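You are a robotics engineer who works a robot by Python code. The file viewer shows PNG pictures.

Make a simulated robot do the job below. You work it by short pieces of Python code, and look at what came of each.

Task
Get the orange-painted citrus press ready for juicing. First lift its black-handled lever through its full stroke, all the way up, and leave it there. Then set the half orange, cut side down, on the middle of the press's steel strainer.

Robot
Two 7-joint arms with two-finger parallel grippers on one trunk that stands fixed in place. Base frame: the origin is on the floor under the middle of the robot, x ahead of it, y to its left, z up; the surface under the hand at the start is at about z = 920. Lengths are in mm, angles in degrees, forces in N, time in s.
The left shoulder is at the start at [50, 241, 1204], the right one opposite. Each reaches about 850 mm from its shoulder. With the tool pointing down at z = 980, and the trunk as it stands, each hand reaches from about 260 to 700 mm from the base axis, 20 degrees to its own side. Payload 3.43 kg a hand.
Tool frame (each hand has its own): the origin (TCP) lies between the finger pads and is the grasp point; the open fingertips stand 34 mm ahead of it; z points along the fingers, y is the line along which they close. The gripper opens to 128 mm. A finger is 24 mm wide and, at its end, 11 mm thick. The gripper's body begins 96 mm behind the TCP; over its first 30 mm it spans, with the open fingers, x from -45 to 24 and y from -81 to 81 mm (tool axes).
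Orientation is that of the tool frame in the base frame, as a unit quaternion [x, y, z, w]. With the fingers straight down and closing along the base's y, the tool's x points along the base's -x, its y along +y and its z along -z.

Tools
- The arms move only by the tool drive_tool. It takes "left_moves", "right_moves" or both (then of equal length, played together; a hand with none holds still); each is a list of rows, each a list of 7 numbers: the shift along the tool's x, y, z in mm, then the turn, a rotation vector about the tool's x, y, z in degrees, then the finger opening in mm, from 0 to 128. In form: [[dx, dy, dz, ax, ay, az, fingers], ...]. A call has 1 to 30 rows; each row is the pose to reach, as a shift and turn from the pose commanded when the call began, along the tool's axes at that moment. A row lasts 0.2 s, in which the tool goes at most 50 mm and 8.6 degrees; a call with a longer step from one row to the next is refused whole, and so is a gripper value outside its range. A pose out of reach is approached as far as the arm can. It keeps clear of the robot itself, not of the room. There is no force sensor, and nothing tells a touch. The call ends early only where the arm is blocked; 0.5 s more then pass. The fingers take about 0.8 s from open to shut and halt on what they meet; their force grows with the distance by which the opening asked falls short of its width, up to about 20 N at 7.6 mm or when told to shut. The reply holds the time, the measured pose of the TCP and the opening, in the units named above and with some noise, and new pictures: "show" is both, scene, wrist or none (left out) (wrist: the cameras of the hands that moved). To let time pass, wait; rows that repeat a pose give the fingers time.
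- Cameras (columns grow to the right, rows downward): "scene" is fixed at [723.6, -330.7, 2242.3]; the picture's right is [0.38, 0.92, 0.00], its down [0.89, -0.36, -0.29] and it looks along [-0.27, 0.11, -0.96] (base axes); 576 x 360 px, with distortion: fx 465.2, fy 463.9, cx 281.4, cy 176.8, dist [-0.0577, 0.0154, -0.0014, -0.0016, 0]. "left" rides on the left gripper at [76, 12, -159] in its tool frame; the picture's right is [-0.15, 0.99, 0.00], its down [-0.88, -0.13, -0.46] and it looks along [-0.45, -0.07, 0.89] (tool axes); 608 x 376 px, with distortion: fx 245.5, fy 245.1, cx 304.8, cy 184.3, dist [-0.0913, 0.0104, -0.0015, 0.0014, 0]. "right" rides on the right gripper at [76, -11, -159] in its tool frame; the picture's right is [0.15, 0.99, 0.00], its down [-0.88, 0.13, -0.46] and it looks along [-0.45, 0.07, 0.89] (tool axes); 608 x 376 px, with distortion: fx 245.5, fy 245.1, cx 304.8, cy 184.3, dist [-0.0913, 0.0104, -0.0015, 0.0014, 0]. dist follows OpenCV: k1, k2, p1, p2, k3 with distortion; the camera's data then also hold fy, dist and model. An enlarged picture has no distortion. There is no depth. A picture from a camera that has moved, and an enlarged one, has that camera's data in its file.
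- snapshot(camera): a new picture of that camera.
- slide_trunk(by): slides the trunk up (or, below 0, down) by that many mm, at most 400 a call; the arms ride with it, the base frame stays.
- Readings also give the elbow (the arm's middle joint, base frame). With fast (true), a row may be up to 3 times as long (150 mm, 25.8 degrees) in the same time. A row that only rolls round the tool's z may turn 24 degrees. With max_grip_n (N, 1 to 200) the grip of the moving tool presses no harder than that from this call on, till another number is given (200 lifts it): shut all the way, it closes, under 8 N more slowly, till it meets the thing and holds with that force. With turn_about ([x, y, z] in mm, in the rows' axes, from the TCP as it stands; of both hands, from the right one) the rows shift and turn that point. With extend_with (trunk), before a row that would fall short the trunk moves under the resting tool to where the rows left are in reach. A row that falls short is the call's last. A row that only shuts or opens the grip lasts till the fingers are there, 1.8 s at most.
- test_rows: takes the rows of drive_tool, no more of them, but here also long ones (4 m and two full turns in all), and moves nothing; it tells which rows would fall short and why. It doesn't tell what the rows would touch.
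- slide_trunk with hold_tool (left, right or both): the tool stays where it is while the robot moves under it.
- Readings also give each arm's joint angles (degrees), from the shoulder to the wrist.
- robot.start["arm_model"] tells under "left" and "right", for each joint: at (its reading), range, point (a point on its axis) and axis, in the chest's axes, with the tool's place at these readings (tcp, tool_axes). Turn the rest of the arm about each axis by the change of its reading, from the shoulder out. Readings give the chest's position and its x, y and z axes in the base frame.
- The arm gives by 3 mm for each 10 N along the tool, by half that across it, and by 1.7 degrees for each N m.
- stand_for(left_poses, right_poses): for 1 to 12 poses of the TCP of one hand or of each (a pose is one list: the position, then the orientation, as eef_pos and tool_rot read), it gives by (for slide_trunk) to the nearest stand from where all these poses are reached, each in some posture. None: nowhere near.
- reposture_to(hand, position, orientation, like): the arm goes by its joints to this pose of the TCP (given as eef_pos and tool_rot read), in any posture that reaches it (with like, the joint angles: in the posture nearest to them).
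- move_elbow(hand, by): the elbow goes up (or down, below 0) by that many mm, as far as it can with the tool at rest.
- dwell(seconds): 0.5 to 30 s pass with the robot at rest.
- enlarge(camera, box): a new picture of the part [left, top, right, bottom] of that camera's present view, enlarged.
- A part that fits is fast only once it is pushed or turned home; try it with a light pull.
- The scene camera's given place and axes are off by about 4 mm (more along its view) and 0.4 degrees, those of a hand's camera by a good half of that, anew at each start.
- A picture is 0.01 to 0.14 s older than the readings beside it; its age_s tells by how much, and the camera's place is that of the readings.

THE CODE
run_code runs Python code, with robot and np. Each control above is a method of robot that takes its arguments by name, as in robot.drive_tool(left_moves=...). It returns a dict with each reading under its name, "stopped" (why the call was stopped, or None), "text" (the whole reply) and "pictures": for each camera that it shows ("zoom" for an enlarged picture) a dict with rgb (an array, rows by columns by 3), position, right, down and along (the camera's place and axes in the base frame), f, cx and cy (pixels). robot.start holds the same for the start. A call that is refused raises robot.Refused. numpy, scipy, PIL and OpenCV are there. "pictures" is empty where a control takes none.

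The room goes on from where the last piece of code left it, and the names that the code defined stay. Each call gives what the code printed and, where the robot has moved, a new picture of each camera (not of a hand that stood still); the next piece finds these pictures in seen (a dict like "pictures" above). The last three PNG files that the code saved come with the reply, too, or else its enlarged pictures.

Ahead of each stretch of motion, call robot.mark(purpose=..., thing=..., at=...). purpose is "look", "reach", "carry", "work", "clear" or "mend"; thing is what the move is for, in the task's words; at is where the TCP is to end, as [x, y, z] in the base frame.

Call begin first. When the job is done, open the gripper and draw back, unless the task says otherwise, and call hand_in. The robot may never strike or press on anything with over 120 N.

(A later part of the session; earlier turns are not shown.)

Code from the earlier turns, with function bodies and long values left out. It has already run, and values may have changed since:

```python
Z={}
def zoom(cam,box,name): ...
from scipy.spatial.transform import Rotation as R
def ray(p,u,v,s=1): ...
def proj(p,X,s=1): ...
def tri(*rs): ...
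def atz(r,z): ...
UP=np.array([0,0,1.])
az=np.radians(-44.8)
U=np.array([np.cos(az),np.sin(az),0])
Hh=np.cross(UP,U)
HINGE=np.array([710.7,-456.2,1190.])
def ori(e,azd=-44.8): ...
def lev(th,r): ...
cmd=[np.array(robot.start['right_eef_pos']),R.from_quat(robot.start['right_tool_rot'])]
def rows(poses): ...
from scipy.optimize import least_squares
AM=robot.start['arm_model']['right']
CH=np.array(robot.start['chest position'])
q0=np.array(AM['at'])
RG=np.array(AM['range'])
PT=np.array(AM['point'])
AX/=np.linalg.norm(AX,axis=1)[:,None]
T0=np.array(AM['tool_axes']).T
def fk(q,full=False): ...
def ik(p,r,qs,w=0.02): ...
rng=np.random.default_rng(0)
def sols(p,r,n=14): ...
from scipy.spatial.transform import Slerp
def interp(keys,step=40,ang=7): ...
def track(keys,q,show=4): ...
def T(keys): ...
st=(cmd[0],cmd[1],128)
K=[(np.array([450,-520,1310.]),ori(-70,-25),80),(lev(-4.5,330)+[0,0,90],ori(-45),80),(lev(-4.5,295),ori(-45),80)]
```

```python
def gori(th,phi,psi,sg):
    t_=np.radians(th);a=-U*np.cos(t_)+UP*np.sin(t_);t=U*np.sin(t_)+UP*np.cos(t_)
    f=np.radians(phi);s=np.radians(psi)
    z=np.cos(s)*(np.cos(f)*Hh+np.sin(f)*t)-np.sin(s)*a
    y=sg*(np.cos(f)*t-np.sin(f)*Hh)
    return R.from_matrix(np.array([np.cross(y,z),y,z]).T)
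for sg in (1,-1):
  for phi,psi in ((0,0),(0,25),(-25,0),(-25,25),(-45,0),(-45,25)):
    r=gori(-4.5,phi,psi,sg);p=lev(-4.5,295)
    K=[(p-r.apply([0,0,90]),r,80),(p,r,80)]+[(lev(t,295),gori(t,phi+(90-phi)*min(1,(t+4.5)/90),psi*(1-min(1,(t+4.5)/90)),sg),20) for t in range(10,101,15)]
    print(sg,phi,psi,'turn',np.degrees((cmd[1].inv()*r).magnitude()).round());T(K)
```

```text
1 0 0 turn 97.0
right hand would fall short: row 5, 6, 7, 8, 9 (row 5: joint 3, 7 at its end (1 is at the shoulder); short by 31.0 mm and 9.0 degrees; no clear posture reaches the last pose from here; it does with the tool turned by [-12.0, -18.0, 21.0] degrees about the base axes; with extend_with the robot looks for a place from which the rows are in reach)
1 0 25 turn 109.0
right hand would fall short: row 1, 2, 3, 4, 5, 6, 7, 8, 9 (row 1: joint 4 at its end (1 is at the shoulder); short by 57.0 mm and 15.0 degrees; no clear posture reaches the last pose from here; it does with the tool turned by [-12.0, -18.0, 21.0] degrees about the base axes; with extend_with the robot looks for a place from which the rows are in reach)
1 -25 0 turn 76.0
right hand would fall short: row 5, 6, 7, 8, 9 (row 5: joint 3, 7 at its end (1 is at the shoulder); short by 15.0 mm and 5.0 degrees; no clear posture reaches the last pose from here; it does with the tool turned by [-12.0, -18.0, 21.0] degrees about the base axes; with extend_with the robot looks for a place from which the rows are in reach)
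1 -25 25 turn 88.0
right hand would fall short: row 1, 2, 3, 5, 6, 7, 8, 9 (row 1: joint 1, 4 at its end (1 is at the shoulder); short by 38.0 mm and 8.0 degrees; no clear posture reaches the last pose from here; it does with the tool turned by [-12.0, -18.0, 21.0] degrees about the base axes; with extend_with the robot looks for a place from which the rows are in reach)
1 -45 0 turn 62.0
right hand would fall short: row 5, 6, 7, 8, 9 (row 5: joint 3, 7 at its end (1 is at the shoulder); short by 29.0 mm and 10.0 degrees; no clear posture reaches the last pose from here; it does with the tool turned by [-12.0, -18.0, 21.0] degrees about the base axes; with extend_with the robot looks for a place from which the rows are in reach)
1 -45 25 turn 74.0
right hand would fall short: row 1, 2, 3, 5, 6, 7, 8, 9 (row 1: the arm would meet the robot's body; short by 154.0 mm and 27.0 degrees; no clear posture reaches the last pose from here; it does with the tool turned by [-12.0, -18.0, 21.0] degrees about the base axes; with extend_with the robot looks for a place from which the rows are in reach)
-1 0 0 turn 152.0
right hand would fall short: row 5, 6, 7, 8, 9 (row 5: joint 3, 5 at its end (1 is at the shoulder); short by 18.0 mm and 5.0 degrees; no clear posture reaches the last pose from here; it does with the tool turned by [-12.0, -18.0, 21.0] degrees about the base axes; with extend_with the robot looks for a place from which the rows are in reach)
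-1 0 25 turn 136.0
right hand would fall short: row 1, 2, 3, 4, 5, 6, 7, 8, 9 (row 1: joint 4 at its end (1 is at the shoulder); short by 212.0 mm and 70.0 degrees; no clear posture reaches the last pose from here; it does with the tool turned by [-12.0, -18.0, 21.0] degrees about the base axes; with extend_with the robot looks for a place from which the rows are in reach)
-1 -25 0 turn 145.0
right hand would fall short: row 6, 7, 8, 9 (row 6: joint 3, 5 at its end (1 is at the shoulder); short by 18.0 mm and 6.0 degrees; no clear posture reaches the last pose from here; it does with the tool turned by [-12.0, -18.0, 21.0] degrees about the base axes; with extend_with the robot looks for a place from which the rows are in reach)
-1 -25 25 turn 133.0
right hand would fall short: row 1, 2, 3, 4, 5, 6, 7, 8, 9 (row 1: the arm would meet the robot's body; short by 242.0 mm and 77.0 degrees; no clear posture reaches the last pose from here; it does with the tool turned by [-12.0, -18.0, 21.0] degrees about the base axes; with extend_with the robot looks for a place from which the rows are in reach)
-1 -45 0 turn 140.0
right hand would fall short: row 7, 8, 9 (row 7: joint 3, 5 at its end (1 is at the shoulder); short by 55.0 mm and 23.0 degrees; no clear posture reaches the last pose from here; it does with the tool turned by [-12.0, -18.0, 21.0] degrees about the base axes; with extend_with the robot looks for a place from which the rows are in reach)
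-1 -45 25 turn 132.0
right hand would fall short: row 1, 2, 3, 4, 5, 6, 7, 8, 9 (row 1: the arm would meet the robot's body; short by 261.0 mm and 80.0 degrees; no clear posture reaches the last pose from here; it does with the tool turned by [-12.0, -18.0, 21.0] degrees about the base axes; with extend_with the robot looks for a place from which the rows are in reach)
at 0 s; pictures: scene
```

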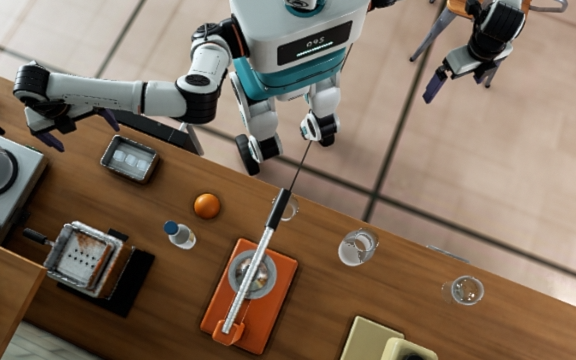

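```python
def rot(a,d):
    t=np.radians(d);K=np.array([[0,-a[2],a[1]],[a[2],0,-a[0]],[-a[1],a[0],0]]);return np.eye(3)+np.sin(t)*K+(1-np.cos(t))*K@K
def pk1(a,p,q):
    p=p-a*(a@p);q=q-a*(a@q);return np.degrees(np.arctan2(a@np.cross(p,q),p@q))
def pk2(a1,a2,p,q):
    c=a1@a2;al=(c*(a2@p)-a1@q)/(c*c-1);be=(c*(a1@q)-a2@p)/(c*c-1);x=np.cross(a1,a2)
    g=(p@p-al*al-be*be-2*al*be*c)/(x@x)
    if g<0:return []
    return [(pk1(a1,z,q),pk1(a2,p,z)) for z in (al*a1+be*a2+s*np.sqrt(g)*x for s in(1,-1))]
SH=PT[1];WR=PT[5];TL=np.linalg.norm(np.array(AM['tcp'])-WR)
q4s=np.linspace(20,144,125);d4=np.array([np.linalg.norm(PT[3]+rot(AX[3],x-q0[3])@(WR-PT[3])-SH) for x in q4s]);print(d4[[0,10,-1]],TL)
wrap=lambda x:(x+180)%360-180
def allik(p,r,dz=0,q3s=range(-145,146,10),m=0):
    Rm=r.as_matrix();w=p-Rm[:,2]*TL-CH-[0,0,dz]-SH;d=np.linalg.norm(w)
    if d>d4[0] or d<d4[-1]:return []
    q4=np.interp(d,d4[::-1],q4s[::-1]);R4=rot(AX[3],q4-q0[3]);w4=PT[3]+R4@(WR-PT[3])-SH;w4*=d/np.linalg.norm(w4);out=[]
    for q3 in q3s:
        R3=rot(AX[2],q3-q0[2])
        for a,b in pk2(AX[0],AX[1],R3@w4,w):
            Ra=rot(AX[0],a)@rot(AX[1],b)@R3@R4;M=Ra.T@Rm@T0.T
            for c,dd in pk2(AX[4],AX[5],AX[6],M@AX[6]):
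                N=(rot(AX[4],c)@rot(AX[5],dd)).T@M;e=pk1(AX[6],AX[5],N@AX[5])
                q=wrap(np.array([a+q0[0],b+q0[1],q3,q4,c+q0[4],dd+q0[5],e+q0[6]]))
                if np.all(q>RG[:,0]+m) and np.all(q<RG[:,1]-m) and q[1]<100: out.append(q)
    return out
def show(name,p,r,dz=0):
    print(name)
    for q in sorted(allik(p,r,dz,range(-140,141,20)),key=lambda q:q[5]>0):print('   ',q.round(),fk(q,True)[2][3].round())
OR=np.array([358,-414,950.]);STR=np.array([606,-359,1115.])
for a in(-45,0,45):show(f'pick {a}',OR,ori(-60,a))
for a in(-45,0,30):show(f'place {a}',STR,ori(-60,a))
show('end',lev(90,290),ori(10))
show('side',lev(-4.5,290),gori(-4.5,-25,0,1))
```

```text
89.  -40.  140. -130.   87.  -81.] [  74. -551. 1193.]
    [   8.   87.  -20.  140. -130.   89.  -82.] [  72. -551. 1186.]
    [  -6.   73.    0.  140. -136.   99.  -92.] [  61. -539. 1114.]
    [ -34.   93.   20.  140. -129.   85.  -79.] [  78. -551. 1212.]
    [ -53.   91.   40.  140. -129.   86.  -80.] [  77. -551. 1205.]
pick 0
    [-35.  56.  40. 137.  59. -81.  21.] [ -31. -506. 1063.]
    [ 113.  -15.  120.  137.  -61.  -74. -128.] [ 334. -177. 1313.]
    [ 145.   12.  140.  137.  -62.  -36. -152.] [ 237. -320. 1440.]
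    [ -35.   56.   40.  137. -121.   81. -159.] [ -31. -506. 1063.]
    [113. -15. 120. 137. 119.  74.  52.] [ 334. -177. 1313.]
    [145.  12. 140. 137. 118.  36.  28.] [ 237. -320. 1440.]
pick 45
    [-26.  55.  40. 119.  85. -88. -36.] [  -7. -504. 1049.]
    [-63.  70.  60. 119.  98. -66. -37.] [ -23. -539. 1155.]
    [  90.   -9.  100.  119.  -73. -109. -154.] [ 360. -213. 1202.]
    [ 117.    1.  120.  119.  -90.  -80. -159.] [ 331. -264. 1336.]
    [ 154.   33.  140.  119. -131.  -33. -139.] [ 174. -420. 1427.]
    [-26.  55.  40. 119. -95.  88. 144.] [  -7. -504. 1049.]
    [-63.  70.  60. 119. -82.  66. 143.] [ -23. -539. 1155.]
    [ 90.  -9. 100. 119. 107. 109.  26.] [ 360. -213. 1202.]
    [117.   1. 120. 119.  90.  80.  21.] [ 331. -264. 1336.]
    [154.  33. 140. 119.  49.  33.  41.] [ 174. -420. 1427.]
place -45
    [ 133.   33. -140.   82.   99.  -70.   82.] [ 255. -400. 1376.]
    [ 123.   40. -120.   82.   85.  -82.   82.] [ 264. -429. 1329.]
    [ 110.   44. -100.   82.   74.  -92.   81.] [ 275. -442. 1283.]
    [  97.   44.  -80.   82.   63. -101.   77.] [ 286. -442. 1238.]
    [  85.   40.  -60.   82.   50. -109.   71.] [ 298. -429. 1192.]
    [  66.  -11.   20.   82.  -46. -111.   11.] [ 338. -189. 1099.]
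    [ 133.   33. -140.   82.  -81.   70.  -98.] [ 255. -400. 1376.]
    [ 123.   40. -120.   82.  -95.   82.  -98.] [ 264. -429. 1329.]
    [ 110.   44. -100.   82. -106.   92.  -99.] [ 275. -442. 1283.]
    [  97.   44.  -80.   82. -117.  101. -103.] [ 286. -442. 1238.]
    [  85.   40.  -60.   82. -130.  109. -109.] [ 298. -429. 1192.]
    [  66.  -11.   20.   82.  134.  111. -169.] [ 338. -189. 1099.]
place 0
    [ 137.   48. -140.   88.  106.  -55.   29.] [ 208. -464. 1353.]
    [ 125.   54. -120.   88.   95.  -65.   31.] [ 215. -484. 1309.]
    [ 112.   57. -100.   88.   86.  -73.   32.] [ 223. -492. 1269.]
    [ 98.  57. -80.  88.  78. -81.  30.] [ 233. -492. 1232.]
    [ 84.  54. -60.  88.  70. -89.  28.] [ 245. -484. 1194.]
    [ 72.  48. -40.  88.  60. -98.  24.] [ 261. -464. 1152.]
    [  63.   37.  -20.   88.   44. -109.   15.] [ 284. -422. 1107.]
    [  72.  -14.   40.   88.  -38. -112.  -41.] [ 345. -180. 1125.]
    [ 137.  -14.  140.   88. -115.  -48.  -56.] [ 268. -180. 1418.]
    [ 137.   48. -140.   88.  -74.   55. -151.] [ 208. -464. 1353.]
    [ 125.   54. -120.   88.  -85.   65. -149.] [ 215. -484. 1309.]
    [ 112.   57. -100.   88.  -94.   73. -148.] [ 223. -492. 1269.]
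    [  98.   57.  -80.   88. -102.   81. -150.] [ 233. -492. 1232.]
    [  84.   54.  -60.   88. -110.   89. -152.] [ 245. -484. 1194.]
    [  72.   48.  -40.   88. -120.   98. -156.] [ 261. -464. 1152.]
    [  63.   37.  -20.   88. -136.  109. -165.] [ 284. -422. 1107.]
    [ 72. -14.  40.  88. 142. 112. 139.] [ 345. -180. 1125.]
    [137. -14. 140.  88.  65.  48. 124.] [ 268. -180. 1418.]
place 30
    [ 135.   50. -140.   78.  128.  -56.  -20.] [ 209. -472. 1339.]
    [ 124.   56. -120.   78.  115.  -63.  -14.] [ 212. -489. 1299.]
    [ 111.   59. -100.   78.  105.  -70.  -11.] [ 219. -496. 1264.]
    [ 98.  59. -80.  78.  96. -77. -10.] [ 227. -496. 1231.]
    [ 85.  56. -60.  78.  87. -85. -10.] [ 238. -489. 1198.]
    [ 74.  50. -40.  78.  76. -94. -11.] [ 254. -473. 1161.]
    [  66.   41.  -20.   78.   61. -105.  -16.] [ 277. -439. 1124.]
    [  85.  -12.   60.   78.  -45. -114.  -77.] [ 357. -192. 1187.]
    [  98.  -17.   80.   78.  -64. -103.  -85.] [ 350. -170. 1248.]
    [111. -17. 100.  78. -80. -90. -89.] [ 334. -170. 1309.]
    [124. -12. 120.  78. -97. -77. -89.] [ 312. -192. 1365.]
    [ 135.   -3.  140.   78. -116.  -63.  -85.] [ 282. -237. 1411.]
    [ 135.   50. -140.   78.  -52.   56.  160.] [ 209. -472. 1339.]
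    [ 124.   56. -120.   78.  -65.   63.  166.] [ 212. -489. 1299.]
    [ 111.   59. -100.   78.  -75.   70.  169.] [ 219. -496. 1264.]
    [ 98.  59. -80.  78. -84.  77. 170.] [ 227. -496. 1231.]
    [ 85.  56. -60.  78. -93.  85. 170.] [ 238. -489. 1198.]
    [  74.   50.  -40.   78. -104.   94.  169.] [ 254. -473. 1161.]
    [  66.   41.  -20.   78. -119.  105.  164.] [ 277. -439. 1124.]
    [ 85. -12.  60.  78. 135. 114. 103.] [ 357. -192. 1187.]
    [ 98. -17.  80.  78. 116. 103.  95.] [ 350. -170. 1248.]
    [111. -17. 100.  78. 100.  90.  91.] [ 334. -170. 1309.]
    [124. -12. 120.  78.  83.  77.  91.] [ 312. -192. 1365.]
    [135.  -3. 140.  78.  64.  63.  95.] [ 282. -237. 1411.]
end
    [ 137.   25. -140.   59.   38.  -61.   91.] [ 256. -363. 1404.]
    [ 129.   31. -120.   59.   26.  -66.   82.] [ 269. -387. 1371.]
    [ 120.   34. -100.   59.   14.  -69.   74.] [ 284. -399. 1336.]
    [111.  34. -80.  59.   3. -70.  65.] [ 300. -399. 1301.]
    [101.  31. -60.  59.  -9. -70.  56.] [ 318. -387. 1268.]
    [ 93.  25. -40.  59. -21. -67.  46.] [ 335. -363. 1237.]
    [ 88.  17. -20.  59. -35. -62.  36.] [ 350. -324. 1213.]
    [ 86.   6.   0.  59. -49. -55.  26.] [ 360. -274. 1204.]
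    [ 88.  -5.  20.  59. -64. -45.  18.] [ 361. -223. 1213.]
    [ 93. -14.  40.  59. -78. -35.  12.] [ 353. -180. 1238.]
    [101. -20.  60.  59. -95. -25.  11.] [ 340. -151. 1272.]
    [129. -20. 120.  59. 132. -13.  98.] [ 286. -151. 1385.]
    [137. -14. 140.  59. 100. -22. 113.] [ 268. -179. 1417.]
    [ 137.   25. -140.   59. -142.   61.  -89.] [ 256. -363. 1404.]
    [ 129.   31. -120.   59. -154.   66.  -98.] [ 269. -387. 1371.]
    [  93.   25.  -40.   59.  159.   67. -134.] [ 335. -363. 1237.]
    [  88.   17.  -20.   59.  145.   62. -144.] [ 350. -324. 1213.]
    [  86.    6.    0.   59.  131.   55. -154.] [ 360. -274. 1204.]
    [  88.   -5.   20.   59.  116.   45. -162.] [ 361. -223. 1213.]
    [  93.  -14.   40.   59.  102.   35. -168.] [ 353. -180. 1238.]
    [ 101.  -20.   60.   59.   85.   25. -169.] [ 340. -151. 1272.]
    [129. -20. 120.  59. -48.  13. -82.] [ 286. -151. 1385.]
    [137. -14. 140.  59. -80.  22. -67.] [ 268. -179. 1417.]
side
    [ 149.   83. -140.  119.  116.  -31.   66.] [  90. -548. 1239.]
    [ 130.   85. -120.  119.  113.  -33.   69.] [  92. -549. 1226.]
    [ 111.   85. -100.  119.  111.  -35.   70.] [  94. -549. 1217.]
    [ 92.  85. -80. 119. 109. -36.  71.] [  95. -549. 1209.]
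    [ 73.  85. -60. 119. 108. -38.  72.] [  97. -549. 1201.]
    [ 55.  83. -40. 119. 105. -41.  73.] [ 100. -548. 1188.]
    [ 38.  78. -20. 119. 101. -46.  75.] [ 108. -544. 1161.]
    [ 29.  60.   0. 119.  89. -65.  77.] [ 143. -511. 1079.]
    [  38.   21.   20.  119.   66. -105.   68.] [ 242. -357.  989.]
    [-31.  97.  40. 119. 116. -31.  66.] [  90. -548. 1239.]
    [-50.  95.  60. 119. 113. -33.  69.] [  92. -549. 1226.]
    [149.  -9. 140. 119. -80. -82. -49.] [ 223. -206. 1460.]
    [ 149.   83. -140.  119.  -64.   31. -114.] [  90. -548. 1239.]
    [ 130.   85. -120.  119.  -67.   33. -111.] [  92. -549. 1226.]
    [ 111.   85. -100.  119.  -69.   35. -110.] [  94. -549. 1217.]
    [  92.   85.  -80.  119.  -71.   36. -109.] [  95. -549. 1209.]
    [  73.   85.  -60.  119.  -72.   38. -108.] [  97. -549. 1201.]
    [  55.   83.  -40.  119.  -75.   41. -107.] [ 100. -548. 1188.]
    [  38.   78.  -20.  119.  -79.   46. -105.] [ 108. -544. 1161.]
    [  29.   60.    0.  119.  -91.   65. -103.] [ 143. -511. 1079.]
    [  38.   21.   20.  119. -114.  105. -112.] [ 242. -357.  989.]
    [ -31.   97.   40.  119.  -64.   31. -114.] [  90. -548. 1239.]
    [ -50.   95.   60.  119.  -67.   33. -111.] [  92. -549. 1226.]
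    [149.  -9. 140. 119. 100.  82. 131.] [ 223. -206. 1460.]
at 0 s; pictures: none, as the robot has not moved
```

```python
def fkm(q):
    Rm=np.eye(3);t=np.zeros(3);pts=[]
    for i in range(7):
        pts.append(Rm@PT[i]+t+CH)
        Ri=rot(AX[i],q[i]-q0[i]);t=t+Rm@(PT[i]-Ri@PT[i]);Rm=Rm@Ri
    return Rm@np.array(AM['tcp'])+t+CH,Rm@T0,pts
def jpath(qa,qb,n=15):
    F=[fkm(qa+(qb-qa)*s) for s in np.linspace(0,1,n)];P=np.array([f[0] for f in F]);a,b=P[0],P[-1];d=b-a
    s=np.clip((P-a)@d/(d@d),0,1);dev=np.linalg.norm(P-a-s[:,None]*d,axis=1).max()
    return dev,min(a[2],b[2])-P[:,2].min(),min(f[2][3][2] for f in F),np.linalg.norm(np.diff(P,axis=0),axis=1).sum()
FL=R.from_rotvec([0,0,np.pi])
res=[]
cands=[('top',e,fl,ori(e)*(FL if fl else R.identity())) for e in(0,-20,-40,-60,-80) for fl in(0,1)]+[('side',(ph,ps),sg,gori(-4.5,ph,ps,sg)) for ph in(0,-25,-50) for ps in(0,25,50) for sg in(1,-1)]
for nm,e,fl,r in cands:
    p=lev(-4.5,295)-r.apply([0,0,90])+[0,0,50]
    L=[(jpath(q0,q),q) for q in allik(p,r,m=4)]
    L.sort(key=lambda x:x[0][0])
    L=[x for x in L if x[1][2]<50]
    for m,q in L[:2]:print(nm,e,fl,np.round(m),q.round())
```

```text
top 0 0 [151.   0. 956. 641.] [  32.  -13.  -45.  126.   96.  102. -156.]
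top 0 0 [ 473.    0.  956. 1434.] [  32.  -13.  -45.  126.  -84. -102.   24.]
top 0 1 [151.   0. 956. 641.] [ 32. -13. -45. 126.  96. 102.  24.]
top 0 1 [ 473.    0.  956. 1434.] [  32.  -13.  -45.  126.  -84. -102. -156.]
top -20 0 [ 436.    0. 1396. 1204.] [ 145.   15. -115.  121.  -96.  110.  -50.]
top -20 0 [ 470.    0. 1396. 1302.] [ 157.    8. -125.  121.  -89.   97.  -49.]
top -20 1 [ 436.    0. 1396. 1204.] [ 145.   15. -115.  121.  -96.  110.  130.]
top -20 1 [ 470.    0. 1396. 1302.] [ 157.    8. -125.  121.  -89.   97.  131.]
top -40 0 [ 438.    0. 1396. 1208.] [ 142.   26. -105.  108.  -88.  110.  -68.]
top -40 0 [ 465.    0. 1396. 1278.] [ 151.   23. -115.  108.  -82.  101.  -69.]
top -40 1 [ 438.    0. 1396. 1208.] [ 142.   26. -105.  108.  -88.  110.  112.]
top -40 1 [ 465.    0. 1396. 1278.] [ 151.   23. -115.  108.  -82.  101.  111.]
top -60 0 [ 463.    0. 1396. 1261.] [ 142.   29. -105.   90.  -76.  108.  -84.]
top -60 0 [ 486.    0. 1396. 1322.] [ 149.   27. -115.   90.  -70.  101.  -86.]
top -60 1 [ 463.    0. 1396. 1261.] [ 142.   29. -105.   90.  -76.  108.   96.]
top -60 1 [ 486.    0. 1396. 1322.] [ 149.   27. -115.   90.  -70.  101.   94.]
top -80 0 [ 491.    0. 1396. 1339.] [ 142.   27. -115.   67.  -59.  108. -101.]
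top -80 0 [ 510.    0. 1396. 1392.] [ 147.   24. -125.   67.  -52.  104. -104.]
top -80 1 [ 491.    0. 1396. 1339.] [ 142.   27. -115.   67.  -59.  108.   79.]
top -80 1 [ 510.    0. 1396. 1393.] [ 147.   24. -125.   67.  -52.  104.   76.]
side (0, 0) 1 [257.   0. 956. 795.] [  29.   17.   45.  123.  -92.   99. -119.]
side (0, 0) 1 [ 292.    7. 1024.  998.] [ -23.   61.   45.  123.  -52.   43. -138.]
side (0, 0) -1 [257.   0. 956. 796.] [ 29.  17.  45. 123. -92.  99.  61.]
side (0, 0) -1 [ 292.    7. 1024.  998.] [-23.  61.  45. 123. -52.  43.  42.]
side (-25, 0) 1 [ 323.   26. 1099. 1040.] [  -9.   84.   45.  118.  -63.   61. -109.]
side (-25, 0) 1 [ 330.   21. 1110. 1039.] [   2.   82.   35.  118.  -65.   63. -108.]
side (-25, 0) -1 [ 323.   26. 1099. 1040.] [ -9.  84.  45. 118. -63.  61.  71.]
side (-25, 0) -1 [ 330.   21. 1110. 1039.] [  2.  82.  35. 118. -65.  63.  72.]
side (-50, 0) 1 [ 356.    0. 1205.  999.] [ 85.  55. -25. 102. -85. 110. -90.]
side (-50, 0) 1 [ 378.    0. 1221. 1049.] [ 90.  60. -35. 102. -80. 104. -91.]
side (-50, 0) -1 [ 356.    0. 1205.  999.] [ 85.  55. -25. 102. -85. 110.  90.]
side (-50, 0) -1 [ 378.    0. 1221. 1049.] [ 90.  60. -35. 102. -80. 104.  89.]
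side (-50, 25) 1 [ 356.    0. 1224.  995.] [  91.   56.  -35.  127. -101.  111.  -69.]
side (-50, 25) 1 [ 376.    0. 1244. 1041.] [ 99.  60. -45. 127. -97. 104. -68.]
side (-50, 25) -1 [ 356.    0. 1224.  995.] [  91.   56.  -35.  127. -101.  111.  111.]
side (-50, 25) -1 [ 376.    0. 1244. 1041.] [ 99.  60. -45. 127. -97. 104. 112.]
at 0 s; pictures: none, as the robot has not moved
```

```python
def best(p,r,dz=0):
    L=[q for q in allik(p,r,dz,range(20,146,5)) if q[0]>60 and q[1]<60]
    if not L:return None
    mg=[min((q-RG[:,0]).min(),(RG[:,1]-q).min()) for q in L]
    return [(m,q) for m,q in zip(mg,L)]
for sg in(1,-1):
  print('sg',sg)
  for th in(-4.5,15,35,55,70,85,100):
    for phi in((-25,0) if th<10 else (-15,0,15,30) if th<40 else (15,30,45,60) if th<60 else (45,60,75,90)):
      for psi in ((0,15) if th<10 else (0,) if th<30 else (0,-20)):
        B=best(lev(th,290),gori(th,phi,psi,sg))
        if B:
            s=''
            for sgn in(1,-1):
                b=[x for x in B if x[1][5]*sgn>0]
                if b: m,q=max(b,key=lambda x:x[0]); s+=' | %2.0f %s'%(m,q.round().astype(int))
            print(th,phi,psi,s)
```

```text
sg 1
-4.5 -25 0  |  9 [144 -14 135 119 103  89 132] |  9 [144 -14 135 119 -77 -89 -48]
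-4.5 -25 15  |  2 [154 -15 145 131 117  72 124] |  2 [154 -15 145 131 -63 -72 -56]
-4.5 0 0  |  5 [133  -3 140 120 118 110 116] |  5 [ 133   -3  140  120  -62 -110  -64]
-4.5 0 15  |  4 [131 -14 140 132 140 111 120] |  4 [ 131  -14  140  132  -40 -111  -60]
15 -15 0  | 12 [152  -7 135 110  98  95 160] | 12 [ 148  -11  130  110  -77 -101  -19]
15 0 0  | 10 [146  -7 135 117 115 105 152] | 10 [ 146   -7  135  117  -65 -105  -28]
15 15 0  |  2 [145   1 145 121 123 109 140] |  2 [ 145    1  145  121  -57 -109  -40]
35 -15 0  | 10 [ 150   -2  130   87   98  102 -162] | 13 [ 150   -2  130   87  -82 -102   18]
35 -15 -20  | 10 [ 70  25  20  73 -88 105 -86] | 10 [  70   25   20   73   92 -105   94]
35 0 0  | 17 [  62   19   25  101 -110   98  -75] | 17 [ 62  19  25 101  70 -98 105]
35 0 -20  | 18 [ 61  17  30  87 -93  97 -88] | 18 [ 61  17  30  87  87 -97  92]
35 15 0  | 15 [  62   -3   40  113 -128  100  -85] | 15 [  62   -3   40  113   52 -100   95]
35 15 -20  | 17 [  61   -1   45   98 -106   98  -96] | 17 [ 61  -1  45  98  74 -98  84]
35 30 0  |  2 [ 138  -21  130  121  161  111 -169] |  7 [ 147  -12  140  121  -30 -105   -1]
35 30 -20  |  8 [  62  -15   55  105 -111   94 -108] |  8 [ 62 -15  55 105  69 -94  72]
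55 15 0  | 33 [  69   23   20   92 -118   82  -55] | 33 [ 69  23  20  92  62 -82 125]
55 15 -20  | 48 [ 61  25  20  84 -91  67 -73] | 48 [ 61  25  20  84  89 -67 107]
55 30 0  | 32 [  61   16   20  105 -132   71  -49] | 39 [ 61  16  20 105  48 -71 132]
55 30 -20  | 27 [  61    4   35   96 -113   68  -78] | 27 [ 61   4  35  96  67 -68 102]
55 45 0  |  9 [  63   -8   30  113 -155   68  -60] | 15 [ 63  -8  30 113  25 -68 120]
55 45 -20  | 12 [  61  -11   40  104 -123   60  -88] | 12 [ 61 -11  40 104  57 -60  92]
55 60 0  |  1 [ 60 -22  30 115  11 -50 116]
55 60 -20  |  2 [ 135  -21  140  106 -162   94 -163] |  2 [139 -17 145 106  14 -95  12]
70 45 0  | 10 [ 152  -13  135   95  148   57 -134] | 27 [ 72   8  20  95  21 -69 145]
70 45 -20  | 30 [  61   12   20   93 -134   43  -49] | 35 [ 61  12  20  93  46 -43 131]
70 60 0  | 20 [ 71  -3  20  99  -3 -59 149]
70 60 -20  | 11 [  65   -8   30   97 -153   37  -61] | 24 [ 60   1  20  97  22 -32 136]
70 75 0  |  9 [ 71 -14  20  97 150  47 -20] |  9 [ 71 -14  20  97 -30 -47 160]
70 75 -20  |  2 [  68  -21   35   94 -162   20  -72] | 15 [ 61  -8  20  94 -11 -19 152]
70 90 0  |  3 [ 72 -20  20  88 114  39   8]
70 90 -20  |  9 [ 64 -14  20  86  89  15  40] |  9 [  64  -14   20   86  -91  -15 -140]
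85 45 0  | 17 [143  -6 125  70 127  48 -96] | 28 [ 91   7  30  70   8 -72 144]
85 45 -20  | 19 [  74   15   20   76 -145   47  -36] | 33 [ 76  11  25  76  33 -50 139]
85 60 0  | 12 [ 148  -11  135   76  135   25 -108] | 20 [ 89  -2  30  76 -13 -63 152]
85 60 -20  | 24 [ 75   2  25  81   8 -41 148]
85 75 0  | 17 [ 86  -3  20  73 147  57  -7] | 10 [ 91 -12  35  73 -41 -51 162]
85 75 -20  |  9 [ 74  -2  20  79 155  32  -9] | 14 [ 78  -9  30  79 -22 -29 157]
85 90 0  | 15 [ 89  -8  20  63 118  53  13] |  5 [142 -18 140  63 118 -21 -84]
85 90 -20  | 16 [ 77  -7  20  70 109  30  24] | 16 [  77   -7   20   70  -71  -30 -156]
100 45 0  | 21 [120  14  75  23 140  55 -39] | 21 [112  19  30  23   1 -58 151]
100 45 -20  | 21 [131   5 125  50 143  43 -94] | 33 [ 94  10  40  50  15 -50 138]
100 60 0  | 27 [114   4  60  36 135  52 -25] | 26 [131   3 115  36 -94 -36 146]
100 60 -20  | 13 [ 132   -3  125   57  151   26 -104] | 24 [ 93   2  40  57  -8 -42 148]
100 75 0  | 29 [109   6  30  31 134  53   4] |  4 [ 133    2  135   31 -159  -28 -168]
100 75 -20  | 22 [ 93  -1  35  54 142  34  -8] | 16 [132  -7 130  54  18  -8  23]
100 90 -20  | 25 [ 94   2  20  41 111  39  30] | 22 [  94    2   20   41  -69  -39 -150]
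sg -1
-4.5 -25 0  |  9 [144 -14 135 119 103  89 -48] |  9 [144 -14 135 119 -77 -89 132]
-4.5 -25 15  |  2 [154 -15 145 131 117  72 -56] |  2 [154 -15 145 131 -63 -72 124]
-4.5 0 0  |  5 [133  -3 140 120 118 110 -64] |  5 [ 133   -3  140  120  -62 -110  116]
-4.5 0 15  |  4 [131 -14 140 132 140 111 -60] |  4 [ 131  -14  140  132  -40 -111  120]
15 -15 0  | 12 [148 -11 130 110 103 101 -19] | 12 [152  -7 135 110 -82 -95 160]
15 0 0  | 10 [146  -7 135 117 115 105 -28] | 10 [ 146   -7  135  117  -65 -105  152]
15 15 0  |  2 [145   1 145 121 123 109 -40] |  2 [ 145    1  145  121  -57 -109  140]
35 -15 0  | 13 [150  -2 130  87  98 102  18] | 10 [ 150   -2  130   87  -82 -102 -162]
35 -15 -20  | 10 [ 70  25  20  73 -88 105  94] | 10 [  70   25   20   73   92 -105  -86]
35 0 0  | 17 [  62   19   25  101 -110   98  105] | 17 [ 62  19  25 101  70 -98 -75]
35 0 -20  | 18 [ 61  17  30  87 -93  97  92] | 18 [ 61  17  30  87  87 -97 -88]
35 15 0  | 15 [  62   -3   40  113 -128  100   95] | 15 [  62   -3   40  113   52 -100  -85]
35 15 -20  | 17 [  61   -1   45   98 -106   98   84] | 17 [ 61  -1  45  98  74 -98 -96]
35 30 0  |  7 [147 -12 140 121 150 105  -1] |  2 [ 138  -21  130  121  -19 -111 -169]
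35 30 -20  |  8 [  62  -15   55  105 -111   94   72] |  8 [  62  -15   55  105   69  -94 -108]
55 15 0  | 33 [  69   23   20   92 -118   82  125] | 33 [ 69  23  20  92  62 -82 -55]
55 15 -20  | 48 [ 61  25  20  84 -91  67 107] | 48 [ 61  25  20  84  89 -67 -73]
55 30 0  | 32 [  61   16   20  105 -132   71  131] | 39 [ 61  16  20 105  48 -71 -48]
55 30 -20  | 27 [  61    4   35   96 -113   68  102] | 27 [ 61   4  35  96  67 -68 -78]
55 45 0  |  9 [  63   -8   30  113 -155   68  120] | 15 [ 63  -8  30 113  25 -68 -60]
55 45 -20  | 12 [  61  -11   40  104 -123   60   92] | 12 [ 61 -11  40 104  57 -60 -88]
55 60 0  |  1 [ 60 -22  30 115  11 -50 -64]
55 60 -20  |  2 [ 135  -21  140  106 -162   94   17] |  2 [ 139  -17  145  106   14  -95 -168]
70 45 0  | 10 [152 -13 135  95 148  57  46] | 31 [ 72   8  20  95  21 -69 -35]
70 45 -20  | 30 [  61   12   20   93 -134   43  131] | 35 [ 61  12  20  93  46 -43 -49]
70 60 0  | 20 [ 71  -3  20  99  -3 -59 -31]
70 60 -20  | 11 [  65   -8   30   97 -153   37  119] | 24 [ 60   1  20  97  22 -32 -44]
70 75 0  |  9 [ 71 -14  20  97 150  47 160] |  9 [ 71 -14  20  97 -30 -47 -20]
70 75 -20  |  2 [ 141  -21  145   94 -150   64    5] | 15 [ 61  -8  20  94 -11 -19 -28]
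70 90 0  |  3 [ 72 -20  20  88 -66 -39   8]
70 90 -20  |  9 [  64  -14   20   86   89   15 -140] |  9 [ 64 -14  20  86 -91 -15  40]
85 45 0  | 17 [143  -6 125  70 127  48  84] | 36 [ 87  13  20  70  16 -70 -28]
85 45 -20  | 19 [  74   15   20   76 -145   47  144] | 38 [ 74  15  20  76  35 -47 -36]
85 60 0  | 12 [148 -11 135  76 135  25  72] | 28 [ 86   5  20  76  -7 -64 -20]
85 60 -20  | 29 [ 73   6  20  81   8 -40 -26]
85 75 0  | 10 [ 91 -12  35  73 139  51 162] | 20 [ 86  -3  20  73 -33 -57  -7]
85 75 -20  |  8 [ 76  -6  25  79 156  30 164] | 21 [ 74  -2  20  79 -25 -32  -9]
85 90 0  |  5 [142 -18 140  63 -62  21 -84] | 15 [ 89  -8  20  63 -62 -53  13]
85 90 -20  | 16 [  77   -7   20   70  109   30 -156] | 16 [ 77  -7  20  70 -71 -30  24]
100 45 0  | 21 [120  14  75  23 140  55 141] | 21 [112  21  20  23  10 -58 -26]
100 45 -20  | 21 [131   5 125  50 143  43  86] | 42 [ 89  19  20  50  28 -47 -30]
100 60 0  | 26 [131   3 115  36  86  36 146] | 34 [106  14  20  36 -12 -58 -11]
100 60 -20  | 13 [132  -3 125  57 151  26  76] | 35 [ 88  12  20  57   0 -42 -15]
100 75 0  |  7 [ 134    3  140   31   14   28 -165] | 29 [108   8  20  31 -37 -55   7]
100 75 -20  | 14 [100  -8  55  54 135  27 158] | 28 [ 89   5  20  54 -32 -38   3]
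100 90 -20  | 22 [  94    2   20   41  111   39 -150] | 25 [ 94   2  20  41 -69 -39  30]
at 0 s; pictures: none, as the robot has not moved
```

```python
def mg(q): return min((q-RG[:,0]).min(),(RG[:,1]-q).min())
for th in(-4.5,15,35,55,75,95):
    for e in(-15,0,15,30):
        L=[q for q in allik(lev(th,295),ori(e)*FL,0,range(-100,60,5)) if q[0]<115]
        s=''
        for sgn in(1,-1):
            b=[q for q in L if q[5]*sgn>0 and (sgn<0 or q[4]>0)]
            if b:
                q=max(b,key=mg);s+=' | j3 %d..%d m%2.0f %s %s'%(min(x[2] for x in b),max(x[2] for x in b),mg(q),q.round().astype(int),fkm(q)[2][3].round().astype(int))
        print(th,e,s)
```

```text
-4.5 -15  | j3 -30..-20 m10 [ 32 -13 -25 123 113 100  23] [ 227 -166  960] | j3 -30..-20 m10 [  32  -13  -25  123  -67 -100 -157] [ 227 -166  960]
-4.5 0  | j3 -45..-25 m19 [ 28   1 -35 123 111  96  37] [ 213 -237  939] | j3 -45..-25 m19 [  28    1  -35  123  -69  -96 -143] [ 213 -237  939]
-4.5 15  | j3 -65..-20 m25 [ 24  10 -40 119 102  88  50] [ 192 -282  931] | j3 -65..-20 m25 [  24   10  -40  119  -78  -88 -130] [ 192 -282  931]
-4.5 30  | j3 -75..-15 m31 [ 20  14 -40 113  89  80  64] [ 171 -306  925] | j3 -75..-15 m31 [  20   14  -40  113  -91  -80 -116] [ 171 -306  925]
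15 -15  | j3 -20..-20 m 7 [ 52 -15 -20 117 115 108  12] [ 298 -156 1037] | j3 -20..-20 m 4 [  52  -15  -20  117  -64 -108 -168] [ 298 -156 1037]
15 0  | j3 -40..-20 m14 [ 45  -3 -30 121 116 101  23] [ 283 -215  999] | j3 -40..-20 m14 [  45   -3  -30  121  -64 -101 -157] [ 283 -215  999]
15 15  | j3 -55..-20 m22 [ 38   5 -35 122 110  89  34] [ 255 -260  971] | j3 -55..-20 m22 [  38    5  -35  122  -70  -89 -146] [ 255 -260  971]
15 30  | j3 -75..-15 m25 [ 39  20 -45 119 105  88  49] [ 249 -336  985] | j3 -75..-15 m25 [  39   20  -45  119  -75  -88 -131] [ 249 -336  985]
35 -15  | j3 -15..-5 m 8 [ 71 -14 -10 104 121 107   7] [ 340 -163 1124] | j3 -15..-15 m 3 [  72   -8  -15  104  -53 -112 -169] [ 348 -194 1129]
35 0  | j3 -35..-10 m16 [ 62  -5 -20 111 124  99  15] [ 332 -210 1075] | j3 -35..-15 m10 [  65    2  -25  111  -51 -105 -161] [ 338 -244 1087]
35 15  | j3 -60..-10 m26 [ 53   3 -25 116 121  86  24] [ 309 -249 1033] | j3 -60..-10 m20 [  56    9  -30  116  -55  -92 -152] [ 316 -281 1048]
35 30  | j3 -90..-5 m29 [ 55  23 -40 115 121  86  43] [ 296 -351 1048] | j3 -90..-5 m29 [  55   23  -40  115  -59  -86 -137] [ 296 -351 1048]
55 -15  | j3 -30..15 m13 [ 86  -6  -5  84 132 102  11] [ 359 -207 1202] | j3 -70..0 m 7 [  87    3  -15   84  -37 -108 -162] [ 361 -251 1209]
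55 0  | j3 -40..5 m21 [ 76   2 -15  95 136  94  17] [ 356 -249 1149] | j3 -80..-5 m14 [  80   12  -25   95  -34 -101 -155] [ 354 -296 1167]
55 15  | j3 -60..5 m31 [ 67   9 -20 101 133  82  25] [ 342 -283 1103] | j3 -90..0 m25 [  72   18  -30  101  -39  -89 -147] [ 339 -330 1128]
55 30  | j3 -95..10 m38 [ 61  17 -25 103 126  70  38] [ 320 -327 1075] | j3 -100..10 m36 [  66   26  -35  103  -48  -78 -136] [ 317 -366 1104]
75 -15  | j3 -25..50 m23 [ 99   0   0  57 137  88  17] [ 354 -242 1270] | j3 -60..25 m20 [ 101   13  -25   57  -18  -94 -152] [ 345 -302 1282]
75 0  | j3 -35..30 m26 [ 86   3  -5  73 137  78  18] [ 361 -255 1204] | j3 -75..15 m27 [  93   22  -35   73  -17  -88 -144] [ 342 -345 1237]
75 15  | j3 -50..30 m30 [ 76   8 -10  81 134  66  25] [ 354 -282 1151] | j3 -85..20 m36 [  86   28  -40   81  -25  -79 -135] [ 331 -376 1200]
75 30  | j3 -90..30 m38 [ 70  15 -15  82 126  53  40] [ 339 -317 1117] | j3 -100..30 m47 [  79   31  -40   82  -40  -67 -125] [ 321 -390 1165]
95 -15 
95 0  | j3 -35..55 m30 [ 99   7   0  40 134  58  27] [ 352 -279 1270] | j3 -75..55 m38 [ 114   26  -75   40   12  -66 -126] [ 312 -359 1324]
95 15  | j3 -55..55 m34 [ 87  11  -5  52 130  48  36] [ 356 -296 1209] | j3 -90..55 m50 [ 113   33  -90   52    2  -62 -107] [ 300 -393 1310]
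95 30  | j3 -95..55 m42 [ 82  19 -20  53 119  41  61] [ 345 -338 1183] | j3 -100..50 m51 [109  35 -95  53 -18 -60 -90] [ 302 -403 1289]
at 0 s; pictures: none, as the robot has not moved
```

```python
zoom('scene',[90,80,290,205],'s5')
zoom('right',[320,0,560,150],'r1')
zoom('left',[0,0,240,150],'l3')
```

```text
s5 {'position': array([ 723.6, -330.7, 2242.3]), 'right': array([0.38, 0.92, 0.  ]), 'down': array([ 0.89, -0.36, -0.29]), 'along': array([-0.27,  0.11, -0.96]), 'f': 1317.8, 'cx': 549.2, 'cy': 277.3, 'age_s': 0.059, 'rgb': (358, 576, 3)}
r1 {'position': array([  94.4, -613.4, 1393.6]), 'right': array([-0.15,  0.99,  0.  ]), 'down': array([0.88, 0.13, 0.46]), 'along': array([ 0.45,  0.07, -0.89]), 'f': 512.6, 'cx': -23.1, 'cy': 449.3, 'age_s': 0.037, 'rgb': (378, 608, 3)}
l3 {'position': array([ 329.1,  252.6, 1440.8]), 'right': array([0.15, 0.99, 0.  ]), 'down': array([ 0.88, -0.13,  0.46]), 'along': array([ 0.45, -0.07, -0.89]), 'f': 480.0, 'cx': 735.7, 'cy': 443.2, 'age_s': 0.025, 'rgb': (378, 608, 3)}
at 0 s; pictures: s5.png, r1.png, l3.png
```

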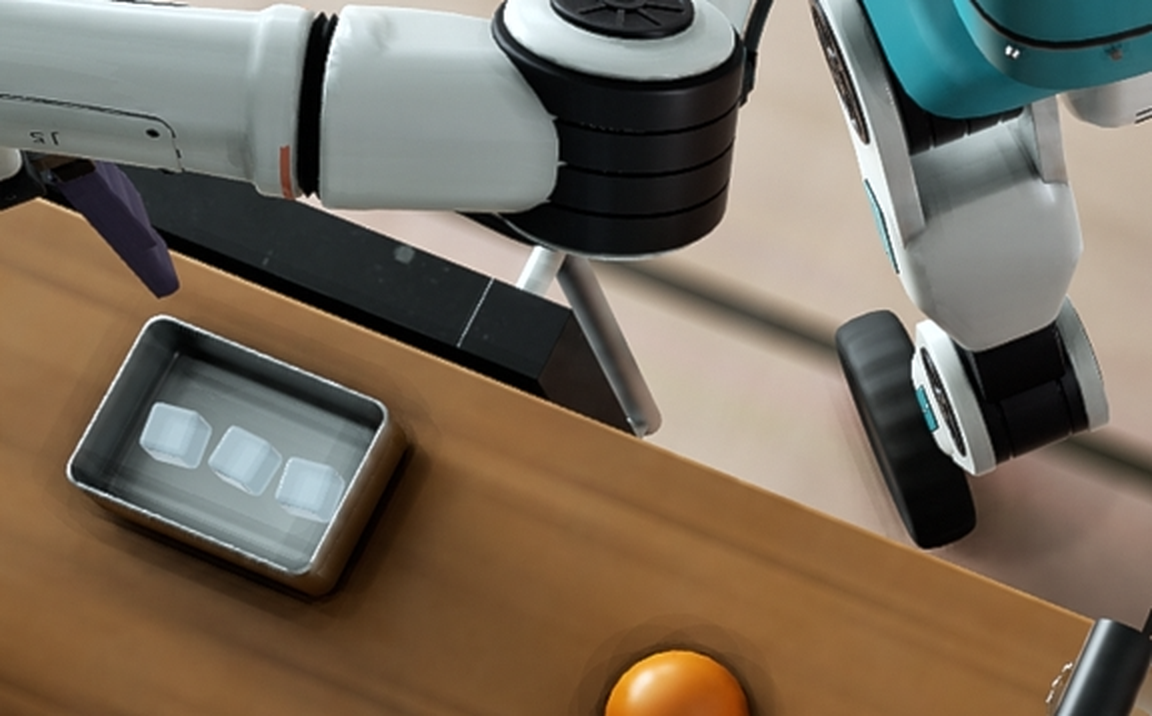

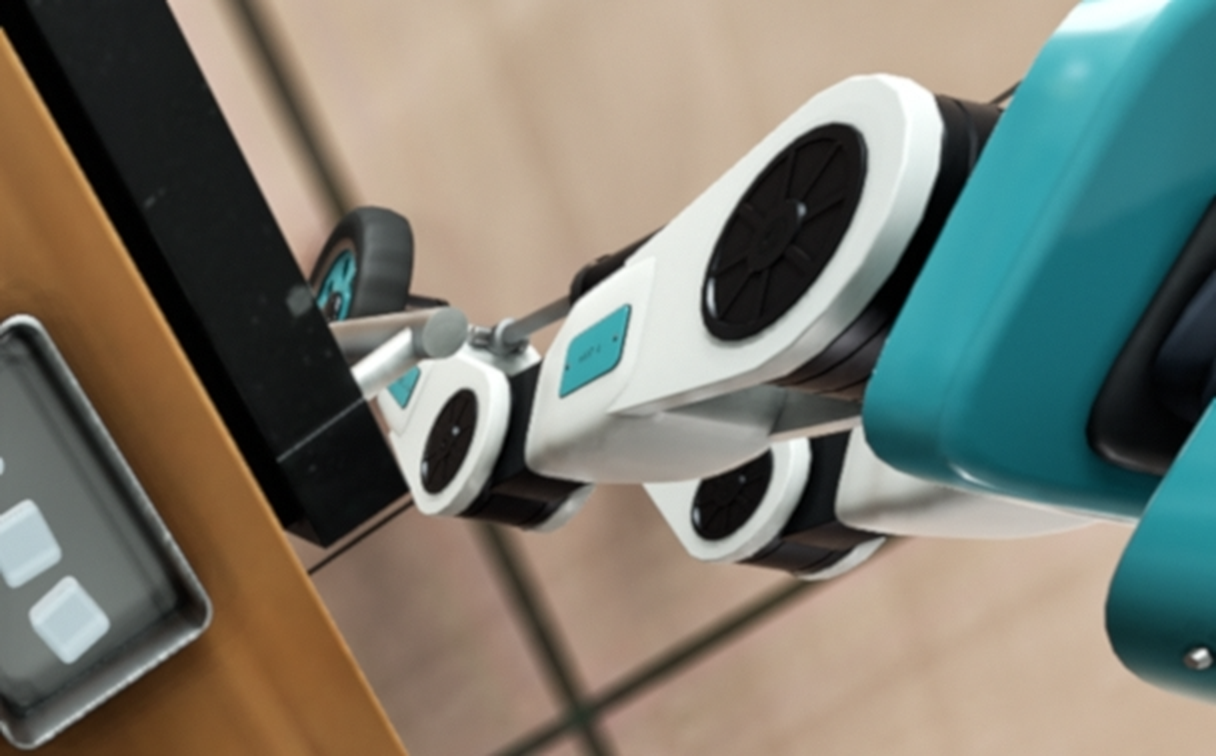

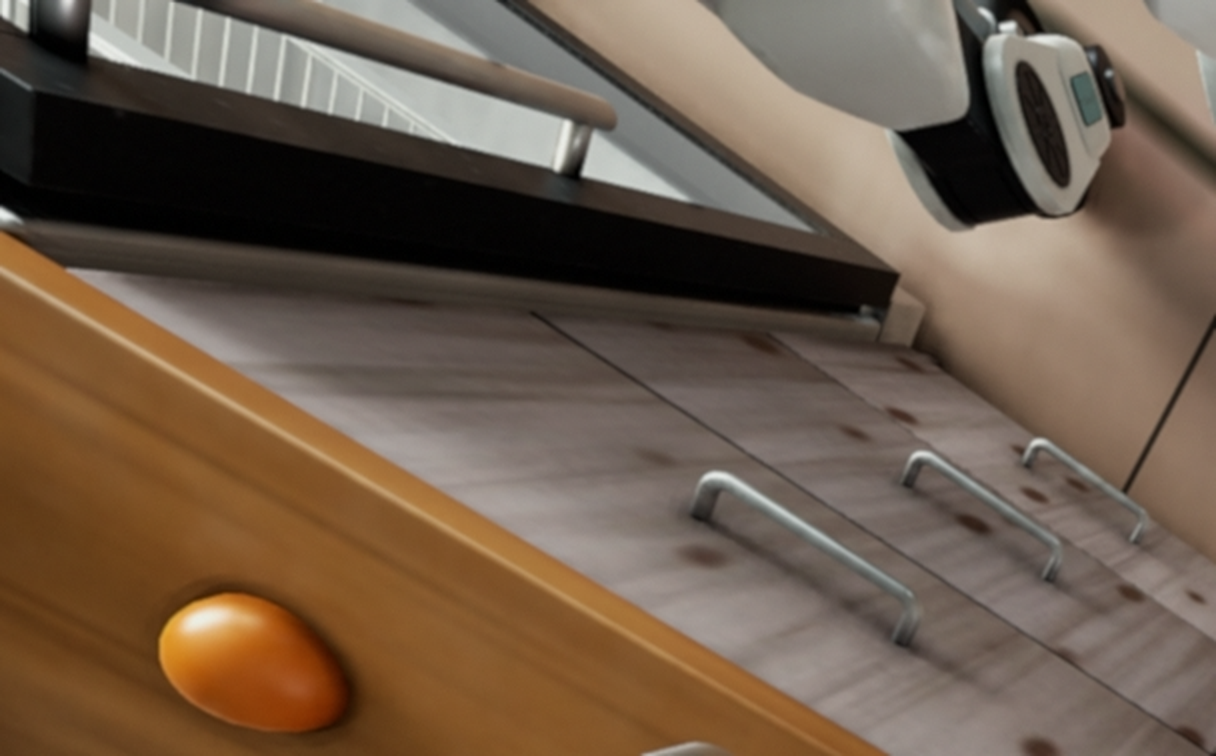

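```python
print('door corner',tri(ray(Z['s5'],575,310,2),ray(Z['r1'],410,490,2),ray(Z['l3'],32,90,2)))
print('door handle top',tri(ray(Z['s5'],565,240,2),ray(Z['r1'],445,332,2)))
def segd(a,b,c,d):
    s=np.linspace(0,1,25)[:,None];A=a+(b-a)*s;B=c+(d-c)*s
    return np.linalg.norm(A[:,None]-B[None],axis=2).min()
def body(q):
    p,Rm,pts=fkm(q);W=lambda v:p+Rm@np.array(v,float)
    return {'upper':(pts[1],pts[3],55),'fore':(pts[3],pts[5],55),'wrist':(pts[5],W([0,0,-110]),45),'palm':(W([-10,-60,-112]),W([-10,60,-112]),38),'cam':(W([76,-40,-165]),W([76,30,-165]),28),'f1':(W([0,55,-96]),W([0,50,30]),16),'f2':(W([0,-55,-96]),W([0,-50,30]),16)}
OBS={'bottle':(np.array([428,-503,920.]),np.array([428,-503,1100.]),28),'glass':(np.array([461,-210,920.]),np.array([461,-210,985.]),35),'lever':(lev(-4.5,0),lev(-4.5,345),15),'edge':(np.array([100,-488,900.]),np.array([600,20,900.]),20),'carafe':(np.array([610,-20,920.]),np.array([610,-20,1100.]),55)}
def clear(q,obs=OBS):
    return {k:min((round(segd(a,b,c,d)-r-r2),n) for n,(a,b,r) in body(q).items()) for k,(c,d,r2) in obs.items()}
for e,back,upz in((0,100,40),(5,100,30),(0,60,80)):
    r=ori(e)*FL;p=lev(-4.5,300)-r.apply([0,0,back])+[0,0,upz]
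    L=[q for q in allik(p,r,0,range(-100,60,5),m=5) if q[5]>0 and q[4]>0]
    print(e,back,upz,p)
    for q in L:print('  ',q.round(),fkm(q)[2][3].round(),np.round(jpath(q0,q)))
qb=np.array(L[len(L)//2])
for s in np.linspace(0,1,11):
    q=q0+(qb-q0)*s;p,Rm,pts=fkm(q);print(p.round(),Rm[:,2],pts[3].round(),clear(q))
```

```text
door corner (array([ 106.4 , -391.19,  876.52]), [5.5, 5.3, 1.7])
door handle top (array([  41.28, -383.96,  838.06]), [1.9, 1.9])
0 100 40 [ 427.53 -175.   1206.46]
   [ 33. -10. -50. 126.  96. 108.  25.] [ 227. -174.  958.] [157.   0. 958. 654.]
5 100 30 [ 427.8  -175.27 1187.75]
   [ 32.  -2. -55. 125.  96. 110.  33.] [ 225. -213.  949.] [171.   0. 949. 685.]
   [ 24.  -9. -50. 125.  91.  99.  32.] [ 185. -180.  931.] [163.   0. 931. 674.]
   [ 14. -17. -45. 125.  84.  85.  33.] [ 135. -135.  925.] [157.   0. 925. 664.]
0 60 80 [ 455.91 -203.18 1246.46]
   [ 39. -11. -40. 125. 102. 103.  20.] [ 251. -168.  979.] [146.   0. 979. 625.]
[ 171. -603. 1234.] [-0. -0. -1.] [ 278. -332. 1396.] {'bottle': (238, 'f1'), 'glass': (349, 'upper'), 'lever': (250, 'upper'), 'edge': (282, 'f1'), 'carafe': (432, 'upper')}
[ 164. -602. 1262.] [-0.1  -0.18 -0.98] [ 307. -317. 1363.] {'bottle': (255, 'f1'), 'glass': (322, 'upper'), 'lever': (206, 'fore'), 'edge': (294, 'upper'), 'carafe': (389, 'fore')}
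[ 172. -595. 1296.] [-0.19 -0.37 -0.91] [ 331. -302. 1324.] {'bottle': (234, 'fore'), 'glass': (284, 'upper'), 'lever': (159, 'fore'), 'edge': (290, 'upper'), 'carafe': (346, 'fore')}
[ 193. -579. 1329.] [-0.25 -0.56 -0.79] [ 348. -286. 1282.] {'bottle': (211, 'fore'), 'glass': (237, 'fore'), 'lever': (113, 'fore'), 'edge': (278, 'upper'), 'carafe': (305, 'fore')}
[ 228. -554. 1356.] [-0.26 -0.73 -0.64] [ 358. -269. 1236.] {'bottle': (197, 'fore'), 'glass': (188, 'fore'), 'lever': (72, 'fore'), 'edge': (254, 'upper'), 'carafe': (269, 'fore')}
[ 273. -519. 1373.] [-0.22 -0.86 -0.45] [ 361. -252. 1189.] {'bottle': (192, 'fore'), 'glass': (141, 'fore'), 'lever': (46, 'fore'), 'edge': (215, 'fore'), 'carafe': (242, 'fore')}
[ 323. -474. 1377.] [-0.1  -0.96 -0.27] [ 355. -235. 1141.] {'bottle': (198, 'fore'), 'glass': (101, 'fore'), 'lever': (45, 'fore'), 'edge': (166, 'fore'), 'carafe': (226, 'fore')}
[ 373. -418. 1364.] [ 0.07 -0.99 -0.12] [ 340. -218. 1095.] {'bottle': (214, 'f1'), 'glass': (73, 'fore'), 'lever': (52, 'fore'), 'edge': (121, 'fore'), 'carafe': (222, 'fore')}
[ 416. -353. 1336.] [ 0.28 -0.96 -0.02] [ 318. -201. 1051.] {'bottle': (203, 'f1'), 'glass': (68, 'fore'), 'lever': (72, 'fore'), 'edge': (83, 'fore'), 'carafe': (214, 'fore')}
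[ 446. -280. 1295.] [ 0.5  -0.86  0.02] [ 288. -184. 1012.] {'bottle': (210, 'f1'), 'glass': (87, 'fore'), 'lever': (90, 'palm'), 'edge': (62, 'fore'), 'carafe': (196, 'palm')}
[ 456. -203. 1246.] [ 0.71 -0.7   0.  ] [ 251. -168.  979.] {'bottle': (240, 'f1'), 'glass': (124, 'fore'), 'lever': (65, 'f1'), 'edge': (66, 'fore'), 'carafe': (150, 'palm')}
at 0 s; pictures: none, as the robot has not moved
```

```python
def cart(qa,qb,n,g0=128,g1=70):
    out=[]
    for s in np.linspace(0,1,n+1)[1:]:
        p,Rm,_=fkm(qa+(qb-qa)*s);out.append((p,R.from_matrix(Rm),g0+(g1-g0)*s))
    return out
qb=np.array([33,-10,-50,126,96,108,25.])
for e in(0,10):
    K=cart(q0,qb,14)+[(lev(-4.5,300),ori(e)*FL,70)]+[(lev(t,300),ori(e+max(0,t-55)*.45)*FL,20) for t in range(5,116,10)]
    T(K)
```

```text
right hand would fall short: row 27 (row 27: the arm is stretched; short by 37.0 mm and 4.0 degrees; no clear posture reaches the last pose from here; with extend_with the robot looks for a place from which the rows are in reach)
right hand would fall short: row 27 (row 27: the arm is stretched; short by 46.0 mm and 5.0 degrees; no clear posture reaches the last pose from here; with extend_with the robot looks for a place from which the rows are in reach)
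at 0 s; pictures: scene
```

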